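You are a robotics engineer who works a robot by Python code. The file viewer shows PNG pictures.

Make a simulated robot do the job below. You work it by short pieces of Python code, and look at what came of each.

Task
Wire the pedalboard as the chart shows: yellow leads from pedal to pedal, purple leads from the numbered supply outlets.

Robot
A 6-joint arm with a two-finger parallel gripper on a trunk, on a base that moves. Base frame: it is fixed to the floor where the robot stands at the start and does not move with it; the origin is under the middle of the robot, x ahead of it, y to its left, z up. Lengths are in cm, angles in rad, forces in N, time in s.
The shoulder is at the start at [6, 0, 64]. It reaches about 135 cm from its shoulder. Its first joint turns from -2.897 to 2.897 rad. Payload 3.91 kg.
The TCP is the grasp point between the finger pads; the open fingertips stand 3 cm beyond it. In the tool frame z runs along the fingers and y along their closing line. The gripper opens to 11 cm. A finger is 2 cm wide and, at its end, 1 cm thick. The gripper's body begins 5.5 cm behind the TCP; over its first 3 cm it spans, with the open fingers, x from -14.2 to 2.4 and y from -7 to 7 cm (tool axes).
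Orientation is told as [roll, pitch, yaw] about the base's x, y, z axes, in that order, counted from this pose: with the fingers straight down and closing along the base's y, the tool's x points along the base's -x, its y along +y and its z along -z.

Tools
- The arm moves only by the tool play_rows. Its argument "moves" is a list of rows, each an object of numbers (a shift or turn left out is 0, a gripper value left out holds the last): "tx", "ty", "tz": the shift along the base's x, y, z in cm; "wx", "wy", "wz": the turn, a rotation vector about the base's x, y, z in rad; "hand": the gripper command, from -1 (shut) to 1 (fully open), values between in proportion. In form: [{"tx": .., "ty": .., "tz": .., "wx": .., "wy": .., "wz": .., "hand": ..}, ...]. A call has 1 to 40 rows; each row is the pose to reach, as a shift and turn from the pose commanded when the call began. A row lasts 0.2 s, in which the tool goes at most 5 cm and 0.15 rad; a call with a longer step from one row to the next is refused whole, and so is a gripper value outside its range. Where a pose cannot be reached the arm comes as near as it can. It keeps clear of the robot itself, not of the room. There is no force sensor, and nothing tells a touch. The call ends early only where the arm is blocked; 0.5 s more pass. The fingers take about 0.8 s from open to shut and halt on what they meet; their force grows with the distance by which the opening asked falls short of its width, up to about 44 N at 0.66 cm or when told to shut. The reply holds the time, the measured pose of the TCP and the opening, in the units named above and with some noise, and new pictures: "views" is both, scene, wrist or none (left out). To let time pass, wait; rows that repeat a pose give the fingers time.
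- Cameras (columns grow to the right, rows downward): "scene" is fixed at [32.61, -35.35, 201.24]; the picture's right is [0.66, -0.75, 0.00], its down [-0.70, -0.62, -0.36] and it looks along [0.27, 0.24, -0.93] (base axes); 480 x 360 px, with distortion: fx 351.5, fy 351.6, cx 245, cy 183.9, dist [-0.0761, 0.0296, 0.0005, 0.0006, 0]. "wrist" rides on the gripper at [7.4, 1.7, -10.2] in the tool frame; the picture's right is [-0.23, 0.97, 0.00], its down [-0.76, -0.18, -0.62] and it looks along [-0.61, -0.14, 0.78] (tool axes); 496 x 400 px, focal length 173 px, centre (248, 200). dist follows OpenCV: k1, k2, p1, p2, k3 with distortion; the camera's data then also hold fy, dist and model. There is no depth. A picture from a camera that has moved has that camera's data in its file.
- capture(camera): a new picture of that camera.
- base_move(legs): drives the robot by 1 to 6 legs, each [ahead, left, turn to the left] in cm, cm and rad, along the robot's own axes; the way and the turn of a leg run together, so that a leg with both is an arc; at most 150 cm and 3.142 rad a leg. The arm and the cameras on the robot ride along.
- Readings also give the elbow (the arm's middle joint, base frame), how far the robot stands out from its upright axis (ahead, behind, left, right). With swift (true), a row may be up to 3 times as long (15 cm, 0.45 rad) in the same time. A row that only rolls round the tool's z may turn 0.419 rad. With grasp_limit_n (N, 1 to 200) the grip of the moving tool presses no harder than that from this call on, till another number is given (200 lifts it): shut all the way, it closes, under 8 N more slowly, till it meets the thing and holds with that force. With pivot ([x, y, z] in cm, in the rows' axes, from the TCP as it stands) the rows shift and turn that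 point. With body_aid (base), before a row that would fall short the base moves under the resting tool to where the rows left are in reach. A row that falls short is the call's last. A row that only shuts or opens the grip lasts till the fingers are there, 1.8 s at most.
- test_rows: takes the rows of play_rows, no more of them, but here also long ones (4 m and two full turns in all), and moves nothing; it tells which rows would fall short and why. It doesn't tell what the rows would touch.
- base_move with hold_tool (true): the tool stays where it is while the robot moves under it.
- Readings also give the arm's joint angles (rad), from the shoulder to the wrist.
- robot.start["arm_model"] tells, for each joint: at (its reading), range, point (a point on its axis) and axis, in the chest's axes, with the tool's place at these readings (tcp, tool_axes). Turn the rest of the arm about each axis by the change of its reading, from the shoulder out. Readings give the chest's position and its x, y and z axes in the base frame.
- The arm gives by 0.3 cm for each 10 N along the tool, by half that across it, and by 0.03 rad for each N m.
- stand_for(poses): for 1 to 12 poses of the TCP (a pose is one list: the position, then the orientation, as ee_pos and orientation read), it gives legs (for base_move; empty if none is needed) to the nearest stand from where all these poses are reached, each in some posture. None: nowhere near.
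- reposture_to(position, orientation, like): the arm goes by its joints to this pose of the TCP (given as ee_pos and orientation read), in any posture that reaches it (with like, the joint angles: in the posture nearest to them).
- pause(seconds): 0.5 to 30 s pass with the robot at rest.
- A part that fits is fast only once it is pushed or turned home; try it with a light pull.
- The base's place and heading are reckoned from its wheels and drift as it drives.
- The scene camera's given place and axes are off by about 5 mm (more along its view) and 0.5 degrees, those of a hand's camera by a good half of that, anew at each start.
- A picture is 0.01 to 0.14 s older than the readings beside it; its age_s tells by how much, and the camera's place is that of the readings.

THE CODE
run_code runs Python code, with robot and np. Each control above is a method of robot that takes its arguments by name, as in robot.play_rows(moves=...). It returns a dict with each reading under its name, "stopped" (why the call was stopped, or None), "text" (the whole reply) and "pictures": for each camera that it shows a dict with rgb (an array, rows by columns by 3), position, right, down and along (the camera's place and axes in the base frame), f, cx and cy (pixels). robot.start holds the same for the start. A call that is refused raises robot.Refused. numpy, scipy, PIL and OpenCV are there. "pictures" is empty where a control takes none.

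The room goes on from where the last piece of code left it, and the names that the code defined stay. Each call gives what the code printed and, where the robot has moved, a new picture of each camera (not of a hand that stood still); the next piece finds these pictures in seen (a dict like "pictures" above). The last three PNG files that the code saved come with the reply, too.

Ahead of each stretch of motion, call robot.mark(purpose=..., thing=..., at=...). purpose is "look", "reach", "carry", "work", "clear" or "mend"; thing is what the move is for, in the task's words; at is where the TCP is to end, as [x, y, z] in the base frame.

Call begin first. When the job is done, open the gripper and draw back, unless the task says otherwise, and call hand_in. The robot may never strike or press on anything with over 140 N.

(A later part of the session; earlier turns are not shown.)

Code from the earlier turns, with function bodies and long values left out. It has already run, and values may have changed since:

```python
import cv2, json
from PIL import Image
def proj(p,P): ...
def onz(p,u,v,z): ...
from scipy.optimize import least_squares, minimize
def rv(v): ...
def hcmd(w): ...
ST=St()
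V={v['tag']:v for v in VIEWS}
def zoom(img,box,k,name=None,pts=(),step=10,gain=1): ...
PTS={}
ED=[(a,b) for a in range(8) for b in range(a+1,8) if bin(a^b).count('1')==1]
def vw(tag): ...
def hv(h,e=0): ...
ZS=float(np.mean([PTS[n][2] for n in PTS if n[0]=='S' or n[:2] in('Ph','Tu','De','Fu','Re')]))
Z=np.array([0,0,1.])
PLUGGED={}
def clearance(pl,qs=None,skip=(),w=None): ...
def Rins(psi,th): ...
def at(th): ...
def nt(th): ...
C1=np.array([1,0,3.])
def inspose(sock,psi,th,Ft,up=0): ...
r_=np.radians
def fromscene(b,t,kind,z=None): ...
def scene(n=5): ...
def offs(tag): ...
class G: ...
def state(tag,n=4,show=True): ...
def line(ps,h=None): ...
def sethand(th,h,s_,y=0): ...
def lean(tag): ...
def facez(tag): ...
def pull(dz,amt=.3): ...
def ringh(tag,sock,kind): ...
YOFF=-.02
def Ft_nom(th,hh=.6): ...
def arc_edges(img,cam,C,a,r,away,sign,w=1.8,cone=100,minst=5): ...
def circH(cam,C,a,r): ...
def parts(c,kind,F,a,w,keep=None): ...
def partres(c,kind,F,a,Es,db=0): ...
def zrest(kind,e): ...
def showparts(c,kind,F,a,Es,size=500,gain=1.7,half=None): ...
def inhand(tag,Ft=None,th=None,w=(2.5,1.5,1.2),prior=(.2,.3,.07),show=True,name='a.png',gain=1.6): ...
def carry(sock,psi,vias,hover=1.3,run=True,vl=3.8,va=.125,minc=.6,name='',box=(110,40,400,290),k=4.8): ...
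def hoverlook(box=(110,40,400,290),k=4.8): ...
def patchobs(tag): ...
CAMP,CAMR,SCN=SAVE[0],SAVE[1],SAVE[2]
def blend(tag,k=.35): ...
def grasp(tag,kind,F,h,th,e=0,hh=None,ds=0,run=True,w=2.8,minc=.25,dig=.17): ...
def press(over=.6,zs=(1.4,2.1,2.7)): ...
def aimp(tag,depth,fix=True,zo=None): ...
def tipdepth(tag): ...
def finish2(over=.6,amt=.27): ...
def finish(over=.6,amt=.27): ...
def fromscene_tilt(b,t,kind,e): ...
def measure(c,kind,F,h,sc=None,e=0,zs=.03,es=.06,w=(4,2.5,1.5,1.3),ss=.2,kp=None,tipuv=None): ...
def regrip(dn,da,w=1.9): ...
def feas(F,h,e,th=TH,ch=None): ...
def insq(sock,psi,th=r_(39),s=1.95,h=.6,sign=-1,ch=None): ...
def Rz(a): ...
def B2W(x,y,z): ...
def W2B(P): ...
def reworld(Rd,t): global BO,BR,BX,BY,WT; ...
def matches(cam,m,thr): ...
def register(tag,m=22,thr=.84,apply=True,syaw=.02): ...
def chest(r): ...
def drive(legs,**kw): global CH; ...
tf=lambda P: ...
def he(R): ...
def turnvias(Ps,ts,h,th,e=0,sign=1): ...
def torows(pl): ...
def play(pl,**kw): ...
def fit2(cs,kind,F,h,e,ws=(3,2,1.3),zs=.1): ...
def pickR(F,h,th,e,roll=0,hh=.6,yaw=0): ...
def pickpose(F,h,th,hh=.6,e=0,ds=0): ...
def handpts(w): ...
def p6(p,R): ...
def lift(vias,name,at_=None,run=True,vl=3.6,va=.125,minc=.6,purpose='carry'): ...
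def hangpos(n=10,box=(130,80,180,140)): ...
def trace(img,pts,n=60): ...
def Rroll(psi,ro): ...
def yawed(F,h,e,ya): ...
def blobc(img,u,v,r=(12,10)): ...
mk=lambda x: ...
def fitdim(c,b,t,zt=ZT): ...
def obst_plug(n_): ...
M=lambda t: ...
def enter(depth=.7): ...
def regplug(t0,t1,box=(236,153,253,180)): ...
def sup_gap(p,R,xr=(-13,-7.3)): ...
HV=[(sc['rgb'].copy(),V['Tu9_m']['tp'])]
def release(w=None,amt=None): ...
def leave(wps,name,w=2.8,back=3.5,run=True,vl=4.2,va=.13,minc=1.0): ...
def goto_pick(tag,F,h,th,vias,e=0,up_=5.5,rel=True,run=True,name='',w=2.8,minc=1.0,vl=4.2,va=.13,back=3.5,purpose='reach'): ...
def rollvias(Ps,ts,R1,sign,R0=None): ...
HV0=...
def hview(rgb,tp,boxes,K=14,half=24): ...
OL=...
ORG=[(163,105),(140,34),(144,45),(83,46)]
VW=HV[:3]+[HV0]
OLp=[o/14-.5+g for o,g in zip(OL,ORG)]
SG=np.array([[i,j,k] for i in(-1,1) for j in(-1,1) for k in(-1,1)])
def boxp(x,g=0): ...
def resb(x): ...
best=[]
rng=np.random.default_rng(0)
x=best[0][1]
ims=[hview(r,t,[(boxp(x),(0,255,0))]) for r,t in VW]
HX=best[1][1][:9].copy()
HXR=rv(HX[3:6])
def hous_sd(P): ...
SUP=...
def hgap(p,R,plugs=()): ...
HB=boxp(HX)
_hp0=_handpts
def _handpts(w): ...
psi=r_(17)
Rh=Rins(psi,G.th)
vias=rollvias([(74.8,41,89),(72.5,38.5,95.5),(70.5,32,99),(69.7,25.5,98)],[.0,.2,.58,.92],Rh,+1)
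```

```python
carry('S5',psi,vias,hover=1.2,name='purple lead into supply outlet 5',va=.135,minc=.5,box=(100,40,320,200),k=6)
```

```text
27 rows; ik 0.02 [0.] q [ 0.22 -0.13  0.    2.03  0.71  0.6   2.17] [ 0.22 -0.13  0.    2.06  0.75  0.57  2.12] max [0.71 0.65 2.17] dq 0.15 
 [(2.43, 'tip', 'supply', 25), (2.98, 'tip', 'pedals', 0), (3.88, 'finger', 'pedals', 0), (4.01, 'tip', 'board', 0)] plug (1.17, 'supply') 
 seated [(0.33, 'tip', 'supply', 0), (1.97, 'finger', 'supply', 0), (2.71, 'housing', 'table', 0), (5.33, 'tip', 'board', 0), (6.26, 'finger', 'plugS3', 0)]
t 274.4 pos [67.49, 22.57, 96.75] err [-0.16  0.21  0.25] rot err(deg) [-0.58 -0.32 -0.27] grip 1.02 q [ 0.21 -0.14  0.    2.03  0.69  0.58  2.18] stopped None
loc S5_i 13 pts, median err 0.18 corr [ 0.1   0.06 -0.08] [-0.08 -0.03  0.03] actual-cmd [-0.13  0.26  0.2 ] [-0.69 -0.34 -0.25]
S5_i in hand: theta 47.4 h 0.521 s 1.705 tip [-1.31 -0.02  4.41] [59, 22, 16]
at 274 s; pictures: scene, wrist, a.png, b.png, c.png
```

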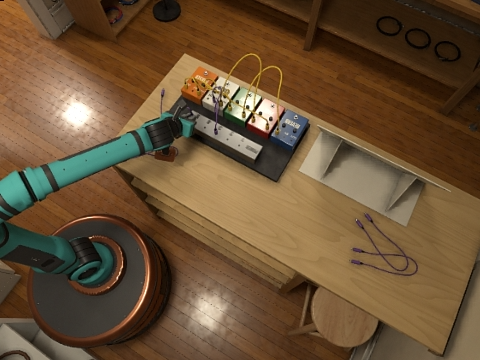

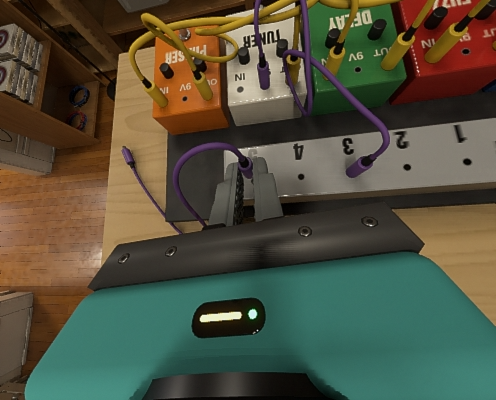

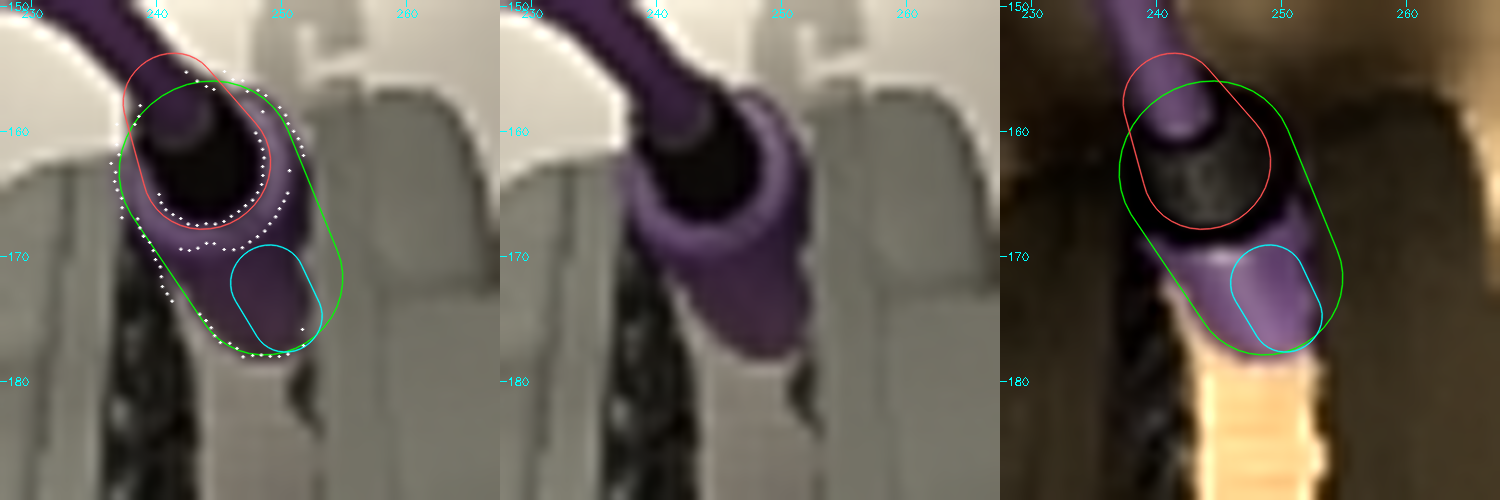

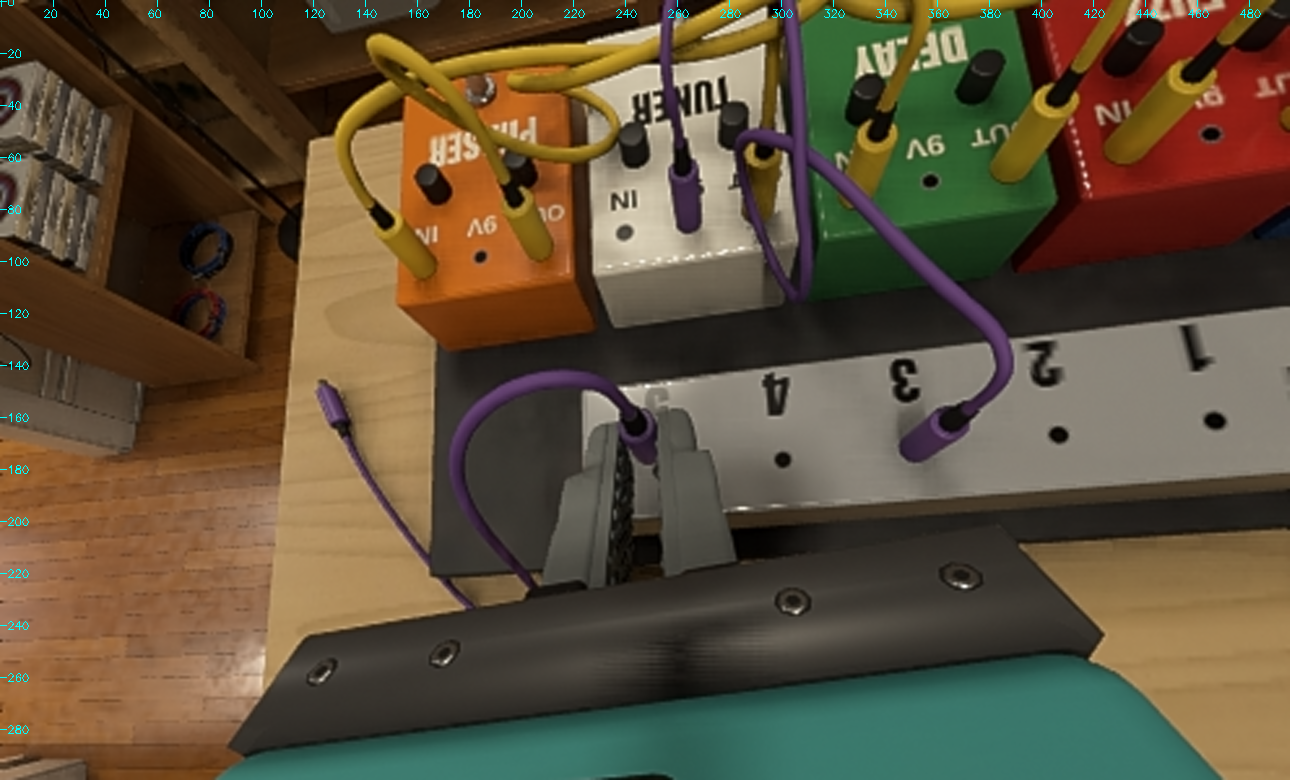

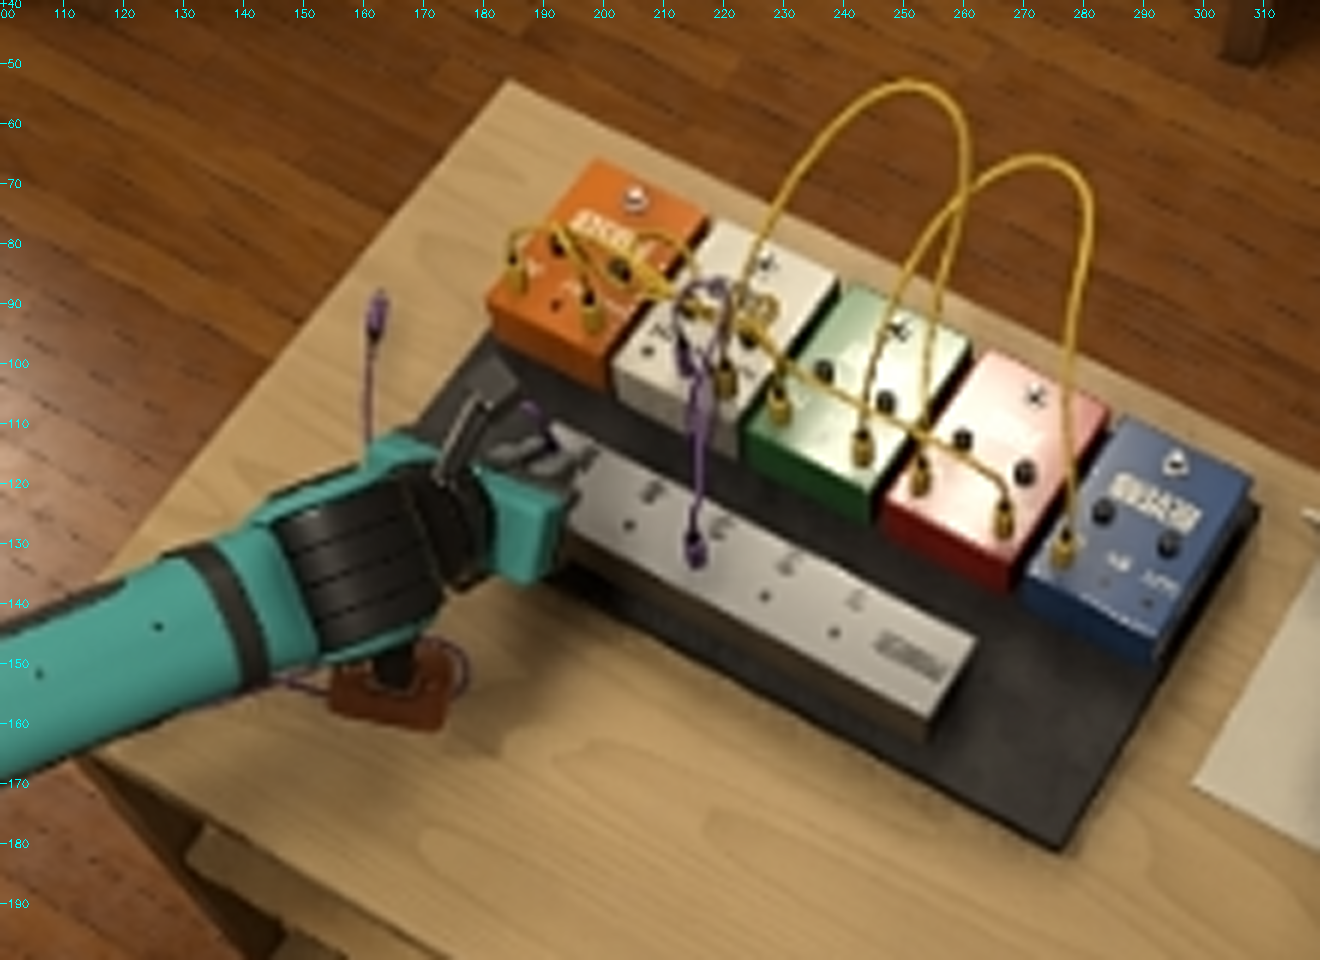

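```python
def blobcheck(tag,names):
    c=vw(tag);g=c['rgb'].astype(float).sum(2)
    for n in names:
        u=proj(c,PTS[n])[0];x0,y0=int(round(u[0])),int(round(u[1]))
        if not(6<x0<489 and 6<y0<393): continue
        a=g[y0-5:y0+6,x0-5:x0+6];yy,xx=np.mgrid[y0-5:y0+6,x0-5:x0+6];m=np.hypot(xx-u[0],yy-u[1])<5
        w=np.clip(np.percentile(a[m],70)*.8-a,0,None)*m;b=np.array([(w*xx).sum(),(w*yy).sum()])/w.sum()
        print(n,(b-u).round(2),(onz(c,*b,PTS[n][2])-PTS[n])[:2].round(2),end='; ')
    print()
blobcheck('S5_i',['S4','S2','S1','De9','TuI'])
sethand(47.6,.525,1.76,YOFF)
dz=enter(.5);print(regplug('S5_i','S5_j'))
```

```text
S4 [-0.07  0.16] [-0.02  0.  ]; S2 [0.05 0.02] [-0. -0.]; S1 [0.12 0.02] [-0.   -0.01]; De9 [-0.08 -0.29] [0.04 0.01]; TuI [-0.11 -0.12] [0.02 0.02]; 
tip-socket at hover [0.14 0.16 1.39]
t 275.7 pos [67.37, 22.2, 95.06] err [-0.19  0.04  0.35] rot err(deg) [-0.19 -0.56 -0.17] grip 1.02 q [ 0.22 -0.14  0.    2.05  0.73  0.58  2.14] stopped None
loc S5_j 10 pts, median err 0.11 corr [ 0.03  0.05 -0.01] [-0.07 -0.05 -0.04] actual-cmd [-0.21  0.18  0.39] [-0.24 -0.63 -0.17]
S5_j tip-socket [-0.07 -0.04 -0.21] face over top 0.74
held back by 0.27
[[-0.01 -0.02]
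 [ 0.    0.  ]]
at 276 s; pictures: scene, wrist
```

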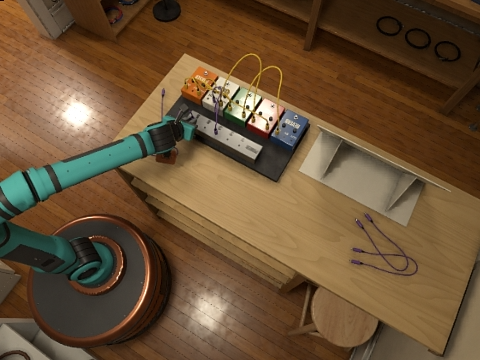

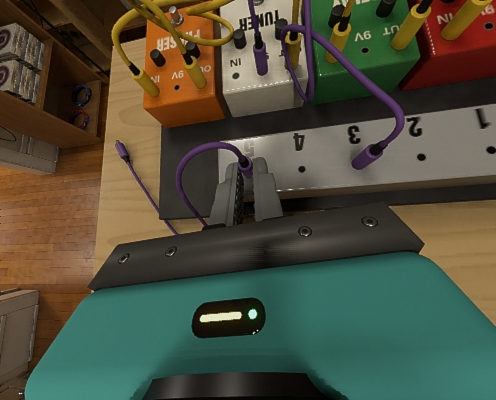

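```python
def ppress(tot=1.15):
    s=G.sock;pj=ST.p.copy();play(line([pj-Z*tot*z for z in(.25,.52,.8,1)]));c=state(s+'_k')
    dz=offs(s+'_k')[0][2]-.12;print('went down',(facez(s+'_j')-facez(s+'_k')).round(2),'deflection',dz.round(2),regplug(s+'_j',s+'_k').round(2).tolist());return dz
dz=ppress(1.15)
zoom(vw('S5_k')['rgb'],(200,120,320,220),9,'b.png',step=10)
```

```text
t 276.8 pos [67.31, 22.31, 94.61] err [-0.25  0.15  1.05] rot err(deg) [-0.12 -1.31 -0.17] grip 1.02 q [ 0.22 -0.13  0.    2.07  0.77  0.56  2.1 ] stopped None
loc S5_k 10 pts, median err 0.15 corr [ 0.05  0.06 -0.07] [-0.07 -0.06 -0.01] actual-cmd [-0.26  0.19  0.95] [-0.18 -1.43 -0.19]
S5_k tip-socket [-0.06 -0.03 -0.77] face over top 0.18
went down 0.55 deflection 0.83 [[-0.0, -0.03], [0.0, -0.01]]
at 277 s; pictures: scene, wrist, b.png
```

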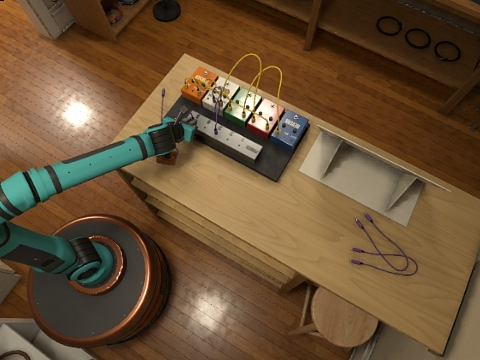

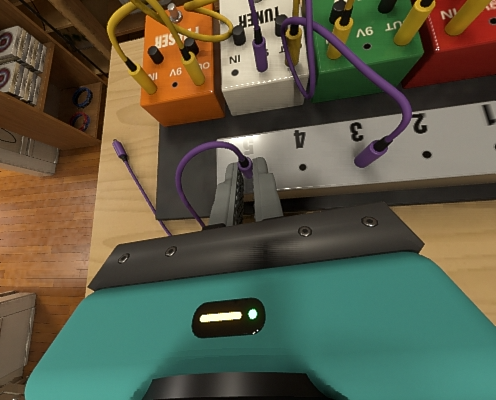

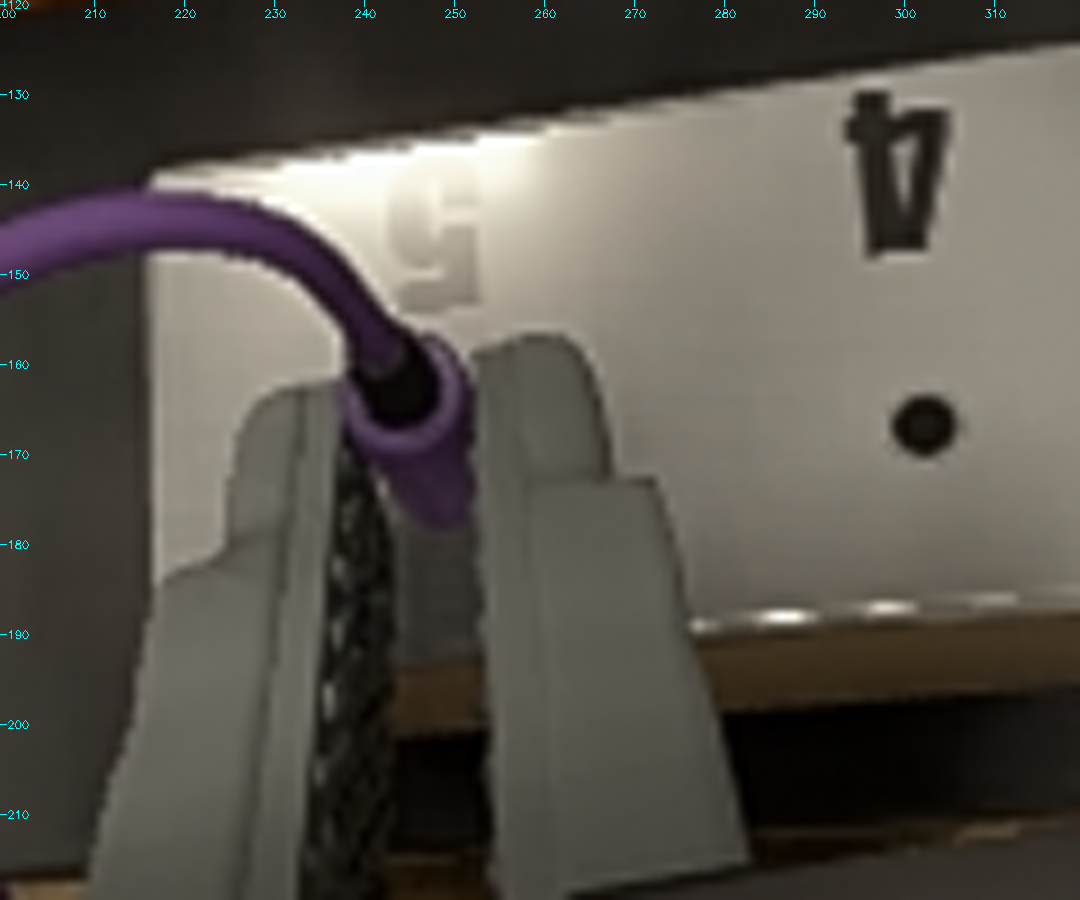

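```python
mv=pull(dz,.24);print(regplug('S5_k','S5_m'))
sc=scene(8);c=vw('S5_m')
F0,h0=fromscene((161.7,96.7),(163,88.2),'p')
Fb,hb,eb=fit2([c,vw('S5_i'),sc],'p',F0,h0,0,ws=(4,3,2,1.3),zs=.05)
zoom(sc['rgb'],(100,40,320,200),6,'c.png')
```

```text
t 277.5 pos [67.39, 22.44, 94.64] err [-0.17  0.28  0.  ] rot err(deg) [-0.21 -0.21 -0.26] grip 1.02 q [ 0.22 -0.13  0.    2.06  0.73  0.58  2.14] stopped None
loc S5_m 10 pts, median err 0.15 corr [ 0.05 -0.03  0.  ] [-0.1  -0.08  0.03] actual-cmd [-0.18  0.21 -0.06] [-0.35 -0.22 -0.24]
S5_m tip-socket [-0.06 -0.02 -0.76] face over top 0.19
pull: plug rose by 0.006 of 0.24
[[ 0.02  0.04]
 [-0.04  0.02]]
len 4.07 of 4.47 F [74.09 45.76 85.6 ] heading 39.0
F [74.32 45.75 85.5 ] board [-2.29 33.05 85.5 ] heading 47.6 elev -12.9 over rest -0.04 [54, 54, 24]
at 277 s; pictures: scene, wrist, a.png, c.png
```

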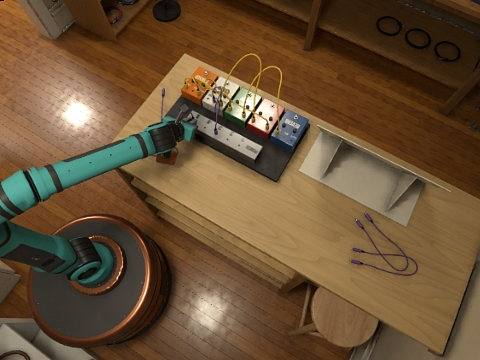

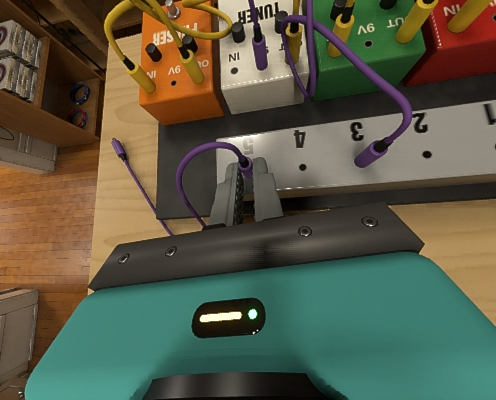

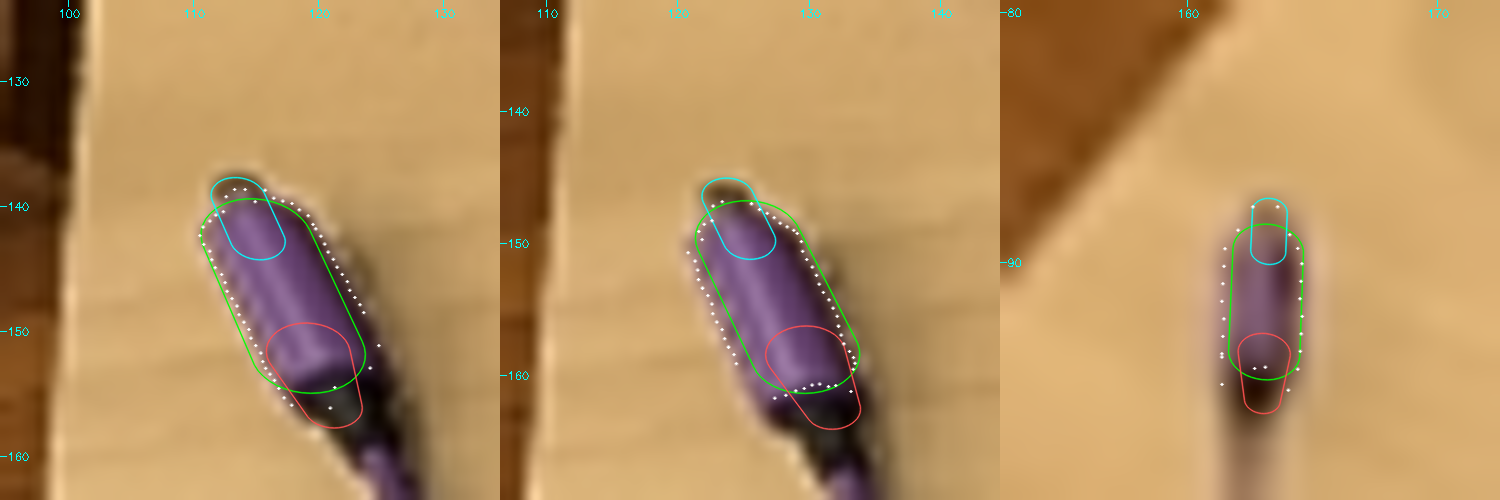

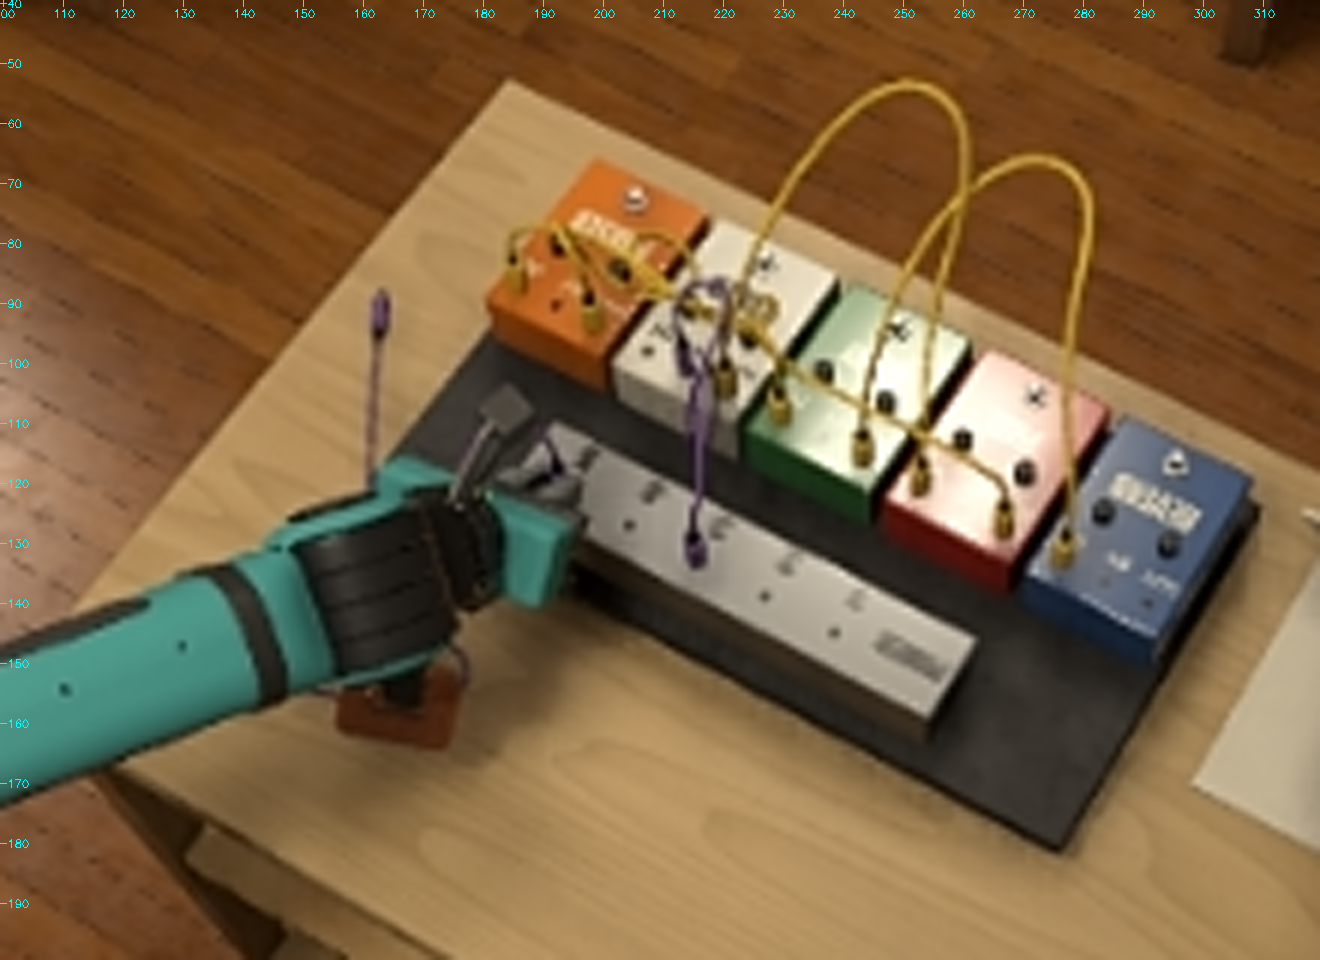

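```python
PLUGGED['S5']='p'
Fb,hb,eb=fit2([c,sc],'p',Fb,r_(43),r_(-8),ws=(2,1.5,1.3),zs=.05)
thb=r_(36);G.rw=1.9;G.amt=.24
hb_=r_(42);eb_=r_(-9)
Rg=pickpose(Fb,hb_,thb,.6,eb_)[1]
vias=rollvias([(63.5,22.5,102),(64.5,30,104.5),(68,39,102)],[.06,.42,.82],Rg,-1)
goto_pick('p3b_h',Fb,hb_,thb,vias,e=eb_,w=2.6,run=False,name='other plug of the purple lead, for DELAY 9V',back=3.5,va=.135,up_=6)
```

```text
F [74.38 45.71 85.55] board [-2.24 32.99 85.55] heading 42.7 elev -1.2 over rest -0.01 [59, 22]
roll -198.0 swing 18.0
30 rows; ik 0.02 [0.] q [-0.09 -0.01  0.    1.94  0.74  0.68 -1.11] [-0.09  0.03  0.    2.01  0.84  0.6  -1.23] max [0.74 0.8  2.14] min q6 0.58 dq 0.17 
 [(5.19, 'finger', 'pedals', 25), (5.73, 'tip', 'pedals', 25), (6.08, 'tip', 'table', 25), (6.12, 'tip', 'plugS5', 0)] 
 at grasp [(0.24, 'tip', 'table', 0), (1.93, 'finger', 'table', 0), (3.08, 'palm', 'pedals', 0), (3.2, 'camera', 'board', 0), (3.21, 'palm', 'plugPhI', 0)]
at 277 s; pictures: scene, wrist, a.png
```

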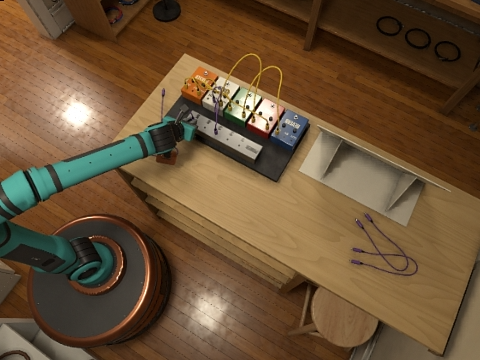

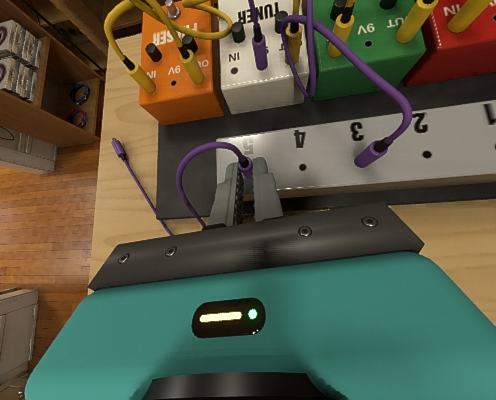

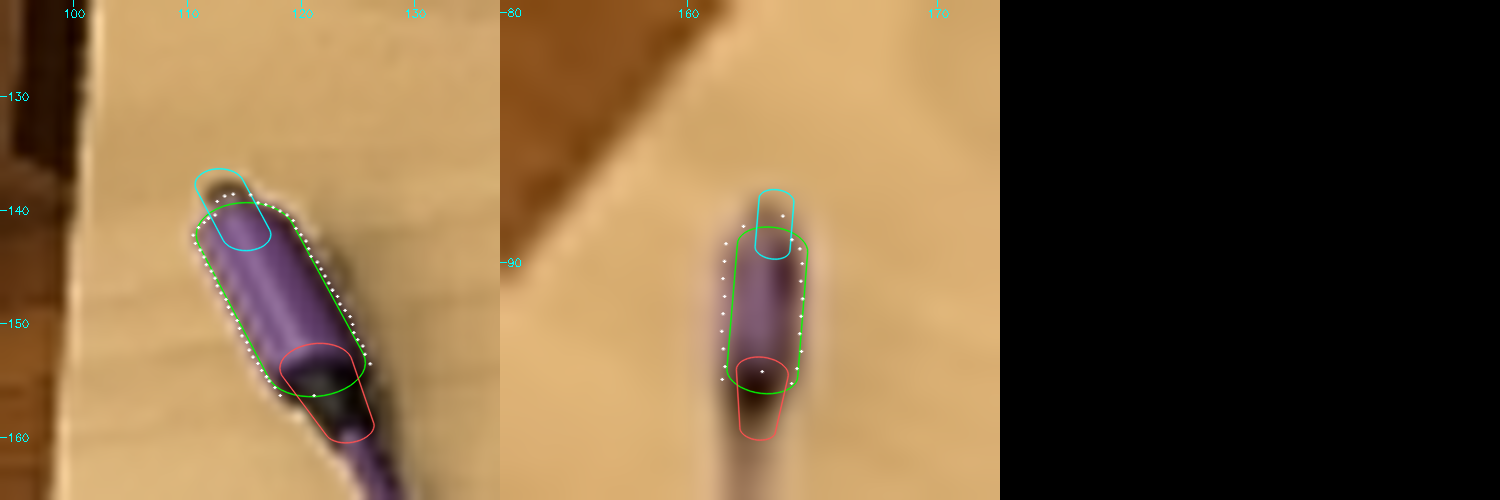

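```python
hb_=r_(43);eb_=r_(-6)
Rg=pickpose(Fb,hb_,thb,.6,eb_)[1]
vias=rollvias([(63.5,22.5,102),(64.5,30,104.5),(68,39,102)],[.06,.42,.82],Rg,-1)
c=goto_pick('p3b_h',Fb,hb_,thb,vias,e=eb_,w=2.6,name='other plug of the purple lead, for DELAY 9V',back=3.5,va=.135,up_=6)
sc=scene(8);zoom(sc['rgb'],(100,40,320,200),6,'c.png');zoom(c['rgb'],(0,0,496,300),2.6,'b.png',step=20)
F1,h1,e1=measure(c,'p',Fb,hb_,e=eb_,ss=.2,es=.1)
```

```text
roll -198.0 swing 19.0
30 rows; ik 0.02 [0.] q [-0.07 -0.01  0.    1.96  0.85  0.67 -1.22] [-0.08  0.02  0.    2.03  0.97  0.6  -1.36] max [0.85 0.8  2.14] min q6 0.58 dq 0.18 
 [(5.07, 'finger', 'pedals', 25), (5.63, 'tip', 'pedals', 25), (5.97, 'palm', 'plugPhI', 25), (5.98, 'tip', 'table', 25)] 
 at grasp [(0.14, 'tip', 'table', 0), (1.74, 'finger', 'table', 0), (2.5, 'camera', 'board', 0), (2.72, 'camera', 'table', 0), (2.96, 'palm', 'pedals', 0)]
t 284.2 pos [71.52, 43.15, 93.81] err [-0.16  0.06  0.08] rot err(deg) [-0.23  0.24  0.54] grip 2.53 q [-0.07 -0.02  0.    1.96  0.84  0.68 -1.22] stopped None
fit F [74.38 45.9  85.57] heading 41.0 elev -2.0 over rest 0.01 along shift 0.14 [70, 16, 0] []
at 284 s; pictures: scene, wrist, c.png, b.png, a.png
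```

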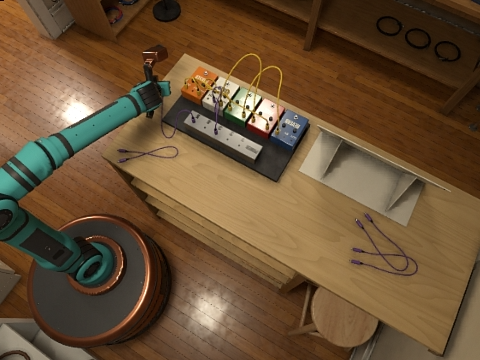

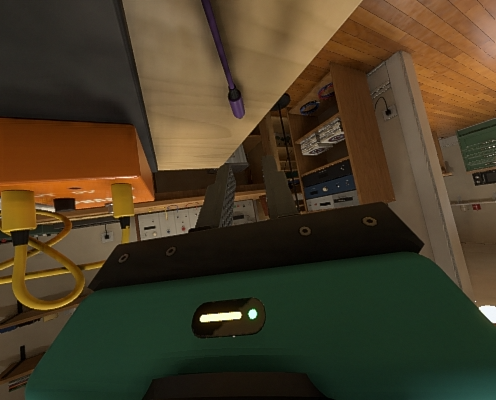

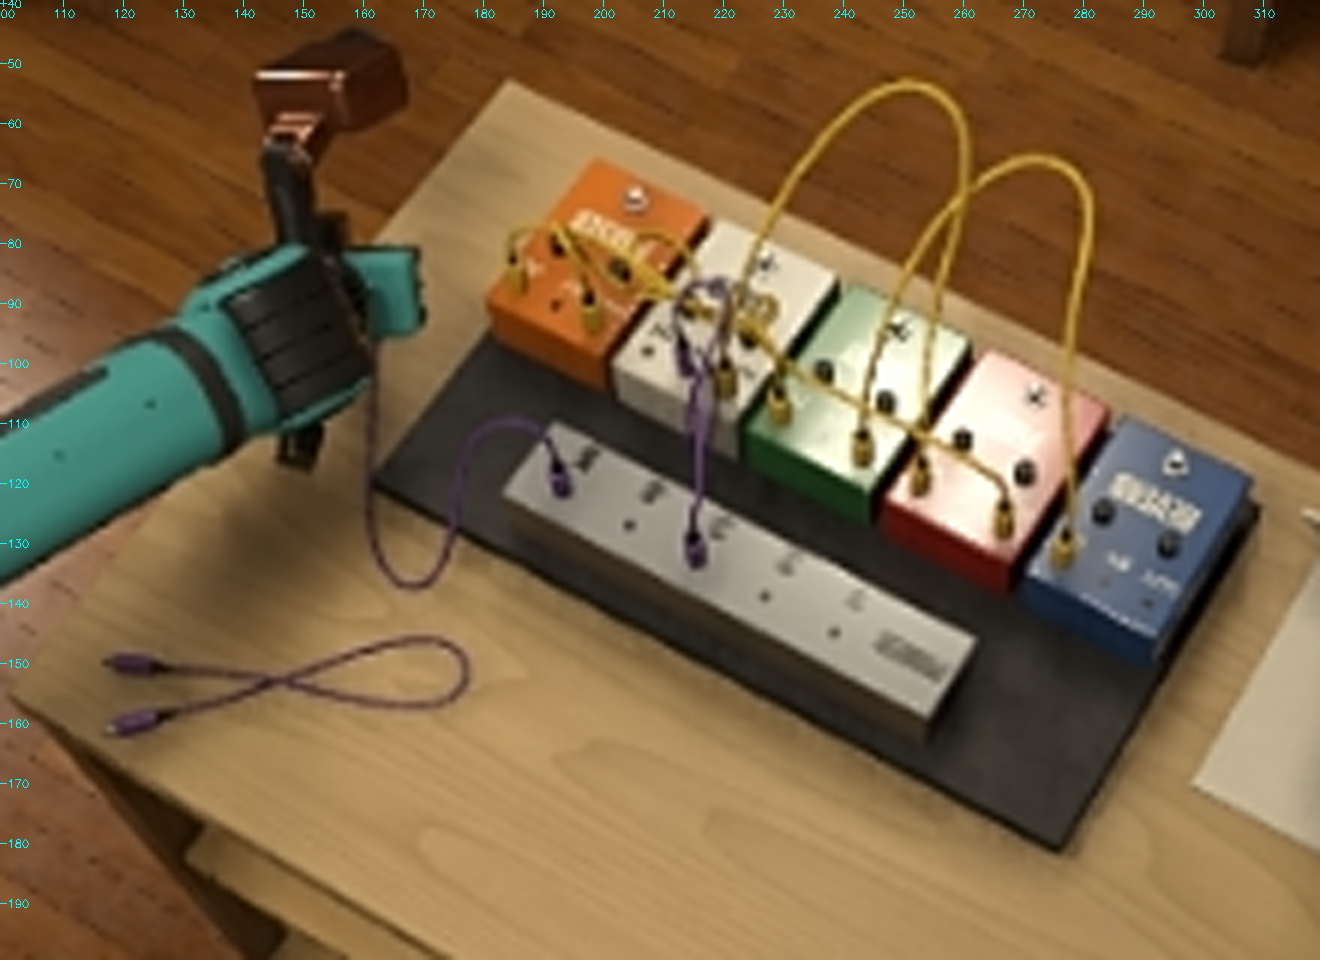

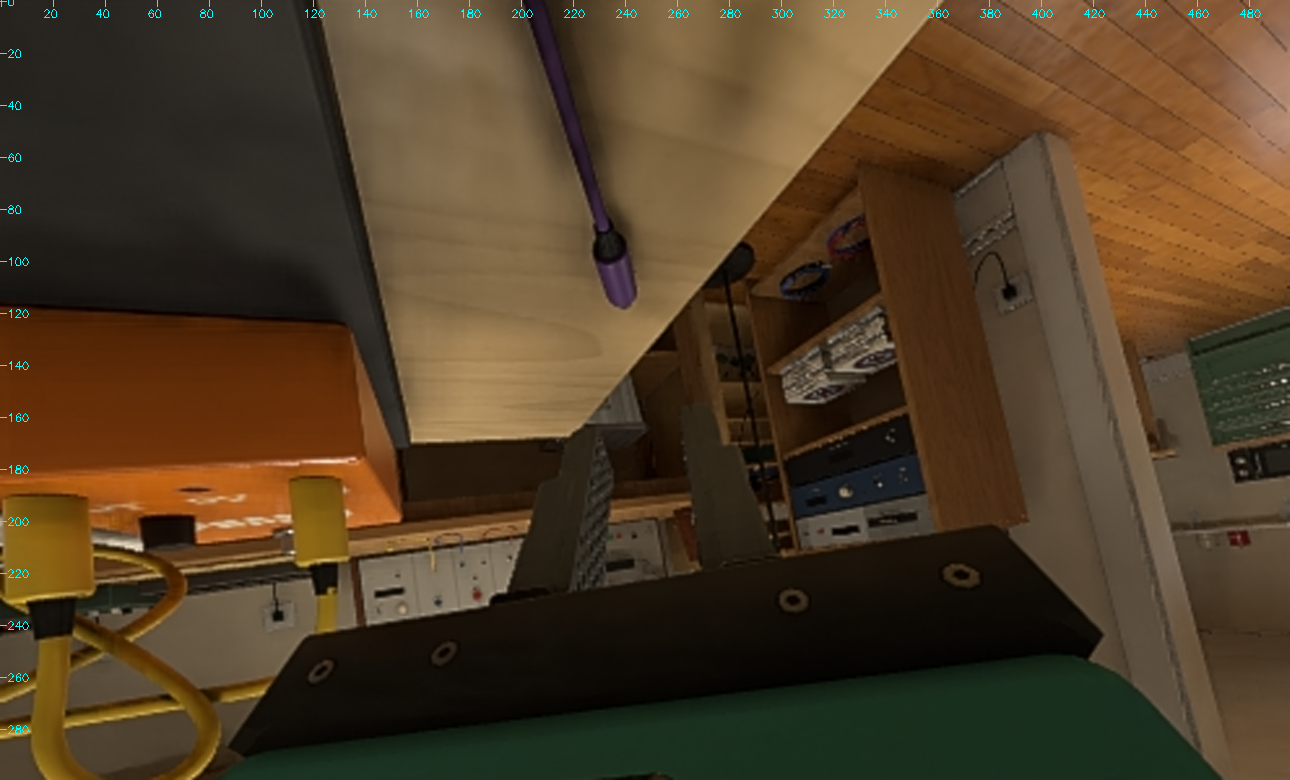

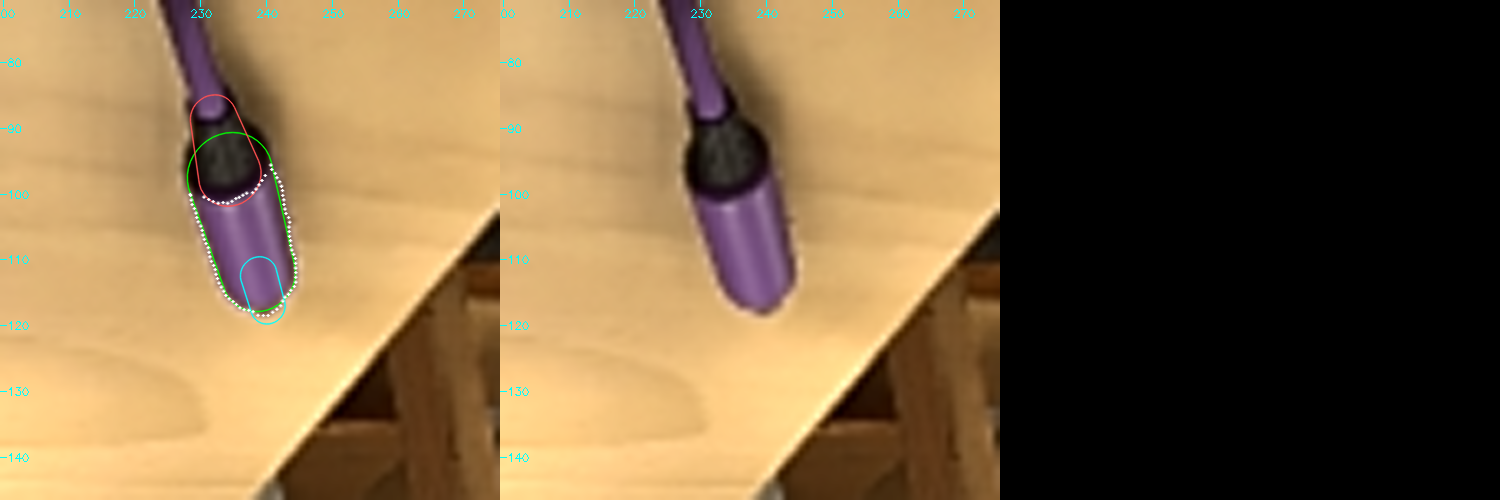

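```python
thb=r_(37.5)
c=grasp('p3b_h','p',F1,h1,thb,r_(-1.5),w=2.6,dig=.2,minc=.5,ds=.1)
if c:
    p,R=V['p3b_hc']['tp'];Fg=R.T@(F1-p);ag=R.T@hv(h1,r_(-1.5));tg=np.arctan2(-ag[0],ag[2]);dd=Fg-C1
    print('geom: th',np.degrees(tg).round(1),'h',dd@nt(tg),'s',dd@at(tg),'y',Fg[1])
    F_,t_,_=inhand('p3b_hc',C1+(dd@nt(tg)-.05)*nt(tg)+(dd@at(tg))*at(tg),tg,w=(1.8,1.5,1.3),prior=(.15,.2,.03),gain=2)
```

```text
h 0.82 offset [-0.17  0.16  0.16] [(-0.2, 'tip', 'table', 3), (1.31, 'finger', 'table', 3), (1.59, 'camera', 'table', 4), (2.21, 'camera', 'board', 4), (2.93, 'palm', 'board', 4)]
t 285.9 pos [71.74, 43.48, 87.6] err [-0.07  0.13  0.29] rot err(deg) [ 0.18 -0.21  0.32] grip 1.01 q [-0.08  0.01  0.    2.07  1.09  0.56 -1.46] stopped None
actual-cmd [-0.12  0.14  0.38]
p3b_hc in hand: theta 36.9 h 0.662 s 1.755 tip [-1.16 -0.02  4.76] [19, 15, 11]
geom: th 37.3 h 0.5956775099793957 s 1.885474400924945 y 0.02782263841932911
p3b_hc in hand: theta 39.7 h 0.507 s 1.875 tip [-1.19 -0.02  4.85] [13, 0, 16]
at 286 s; pictures: scene, wrist, a.png
```

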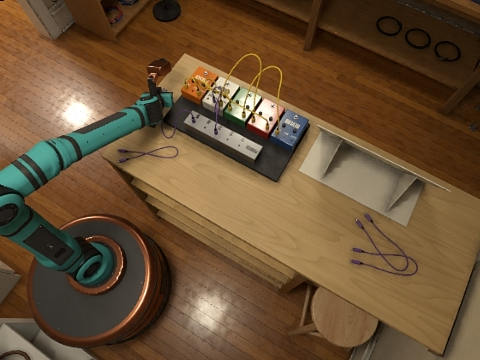

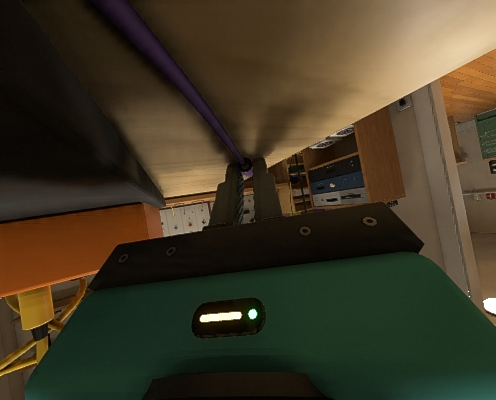

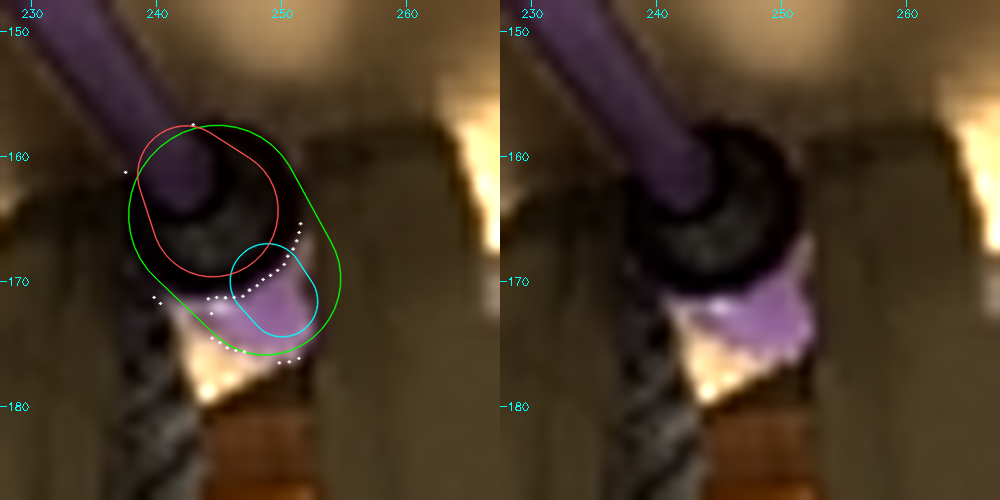

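```python
sethand(39.3,.52,1.87,YOFF)
def raydir(c,u,v): 
    P=onz(c,u,v,60. if True else 0);d=P-c['position'];return d/np.linalg.norm(d)
def tricurve(cw,uvs,scn_poly):
    """for wrist pixels, the depth at which the point falls on the scene polyline"""
    S=np.array(scn_poly,float);out=[]
    for u,v in uvs:
        d=(u-cw['cx'])/cw['f']*np.array(cw['right'])+(v-cw['cy'])/cw['f']*np.array(cw['down'])+np.array(cw['along'])
        t=np.arange(2,40,.05);P=cw['position']+t[:,None]*d;U=proj(SCN,P)
        D=np.min([np.linalg.norm(U-(a+np.clip((U-a)@(b-a)/((b-a)@(b-a)),0,1)[:,None]*(b-a)),axis=1) for a,b in zip(S,S[1:])],0);i=D.argmin()
        B=W2B(P[i]);out.append(P[i]);print((u,v),'board',B[:2].round(1),'h',(P[i][2]-ZS).round(1),'miss',D[i].round(1))
    return np.array(out)
c5=vw('S5_i')
A=tricurve(c5,[(371,157),(386,140),(360,108),(330,78),(300,53)],[(215.3,128),(216,118),(216.5,106),(214,98)])
A=tricurve(c5,[(285,62),(292,92),(305,114),(309,70),(304,5)],[(215,100),(216,112),(218,104),(221,94),(220.5,87)])
ct=vw('Tu9_i')
A=tricurve(ct,[(360,152),(400,150),(440,149),(490,146)],[(225,97),(232,102),(245,109),(258,116),(265,120)])
zoom(c5['rgb'],(220,0,440,200),5,'b.png',step=20)
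```

```text
(371, 157) board [-10.9   2. ] h 3.4 miss 0.2
(386, 140) board [-10.5   2. ] h 5.3 miss 0.1
(360, 108) board [-8.   3.3] h 5.4 miss 0.0
(330, 78) board [-5.2  5. ] h 5.4 miss 0.0
(300, 53) board [-2.9  6.9] h 5.6 miss 0.0
(285, 62) board [0.4 7.6] h 2.0 miss 0.0
(292, 92) board [-2.8  7.2] h 1.6 miss 0.0
(305, 114) board [-4.8  6. ] h 0.9 miss 2.2
(309, 70) board [-3.8  6.2] h 5.0 miss 0.0
(304, 5) board [0.4 6.4] h 6.4 miss 0.1
(360, 152) board [0.2 1.5] h 5.2 miss 0.0
(400, 150) board [ 0.1 -0.9] h 5.3 miss 0.0
(440, 149) board [-0.2 -3. ] h 5.6 miss 0.0
(490, 146) board [-0.3 -5.8] h 5.6 miss 0.0
at 286 s; pictures: b.png
```

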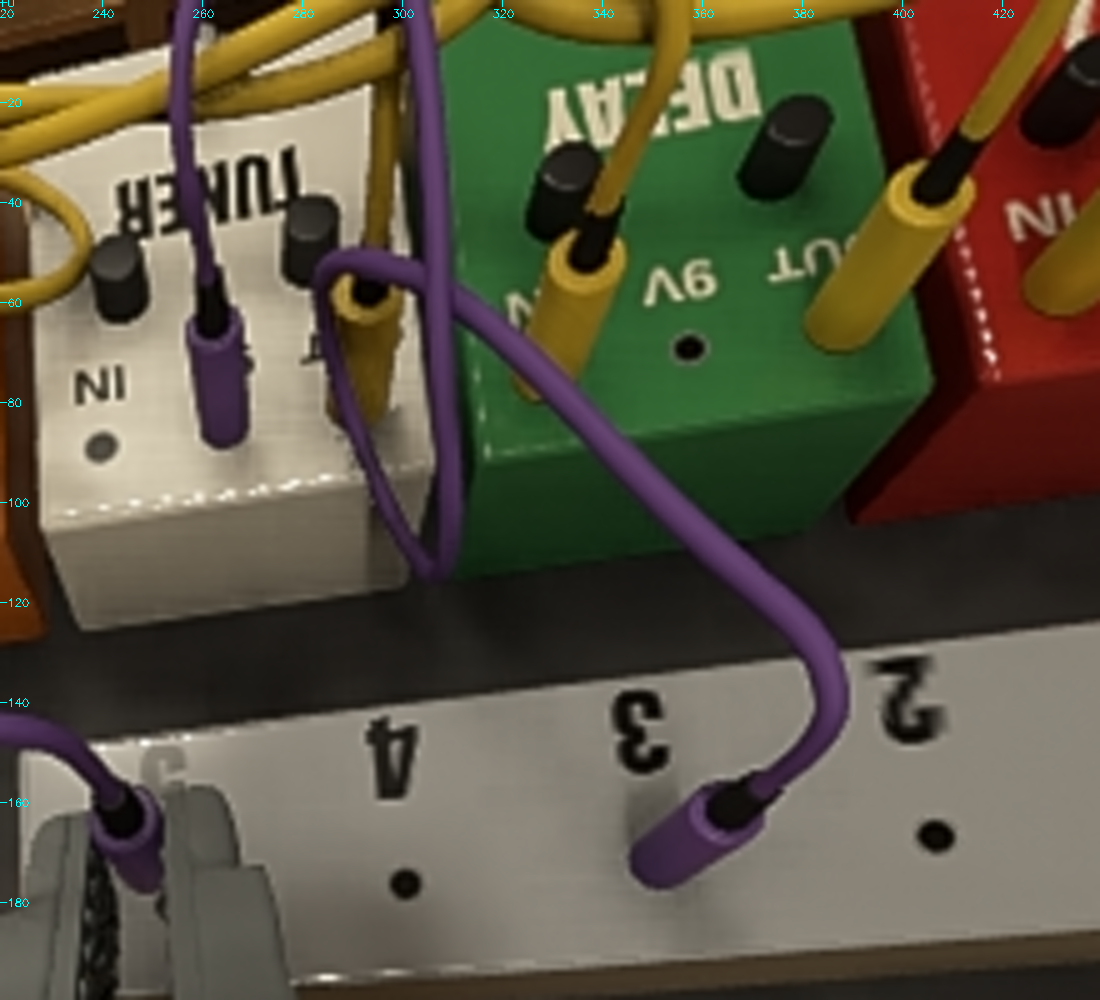

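```python
OFFI=np.array([-.15,.12,.17])
psi=r_(14);Rh=Rins(psi,G.th)
vias=rollvias([(74.2,45.7,89),(72.5,42,97),(71.5,33,104),(73,21,105.5),B2W(-5.2,.3,99.5)-OFFI,B2W(-2.3,0,94.7)-OFFI],[0,.18,.5,.88,1,1],Rh,+1)
carry('De9',psi,vias,hover=1.1,run=False,name='purple lead from outlet 5 into DELAY 9V',va=.135,minc=.3)
print(hgap(*inspose('De9',psi,G.th,G.Ft,0),('S3',)))
```

```text
roll 199.0 swing 22.0
31 rows; ik 0.0 [0.] q [0.28 0.13 0.   1.69 0.48 0.76 2.35] [0.28 0.14 0.   1.73 0.5  0.73 2.33] max [1.04 0.92 2.37] dq 0.2 
 [(0.5, 'tip', 'plugDeO', 29), (0.86, 'tip', 'plugDeI', 29), (2.12, 'housing', 'supply', 29), (2.13, 'finger', 'plugDeO', 29)] plug (0.93, 'pedals') 
 seated [(0.23, 'tip', 'plugDeO', 0), (0.3, 'tip', 'plugDeI', 0), (0.59, 'housing', 'supply', 0), (0.6, 'finger', 'plugDeO', 0), (0.61, 'tip', 'pedals', 0)]
[0.6, [-13.0, -0.7, 91.3], 'S3', 2.36, 3.33, 4.1]
at 286 s; pictures: scene, wrist
```

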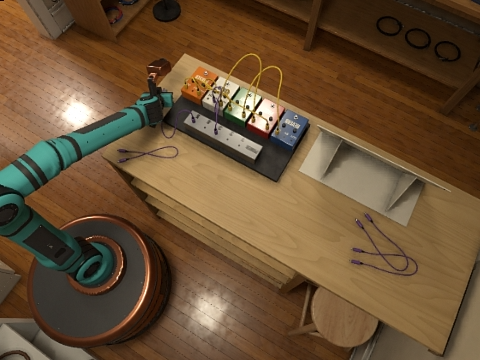

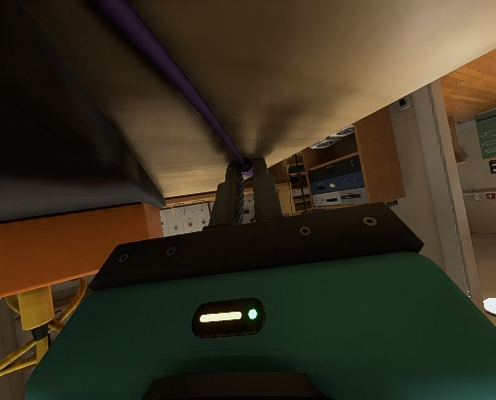

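```python
carry('De9',psi,vias,hover=1.1,name='purple lead from outlet 5 into DELAY 9V',va=.135,minc=.3,box=(100,40,320,200),k=6,vl=3.4)
```

```text
32 rows; ik 0.02 [0.] q [0.28 0.13 0.   1.7  0.48 0.76 2.35] [0.28 0.14 0.   1.73 0.5  0.73 2.33] max [1.04 0.92 2.37] dq 0.21 
 [(0.5, 'tip', 'plugDeO', 30), (0.86, 'tip', 'plugDeI', 30), (2.12, 'housing', 'supply', 30), (2.13, 'finger', 'plugDeO', 30)] plug (0.93, 'pedals') 
 seated [(0.23, 'tip', 'plugDeO', 0), (0.3, 'tip', 'plugDeI', 0), (0.59, 'housing', 'supply', 0), (0.6, 'finger', 'plugDeO', 0), (0.61, 'tip', 'pedals', 0)]
t 293.3 pos [80.65, 13.15, 96.79] err [-0.12  0.1   0.03] rot err(deg) [-0.37 -0.51  0.07] grip 1.04 q [0.28 0.12 0.   1.7  0.48 0.75 2.35] stopped None
loc De9_i 6 pts, median err 0.1 corr [-0.05  0.02 -0.  ] [ 0.02 -0.    0.05] actual-cmd [-0.22  0.09  0.07] [-0.38 -0.49  0.06]
De9_i in hand: theta 39.6 h 0.497 s 1.826 tip [-1.15 -0.02  4.82] [41, 21, 16]
at 293 s; pictures: scene, wrist, a.png, b.png, c.png
```

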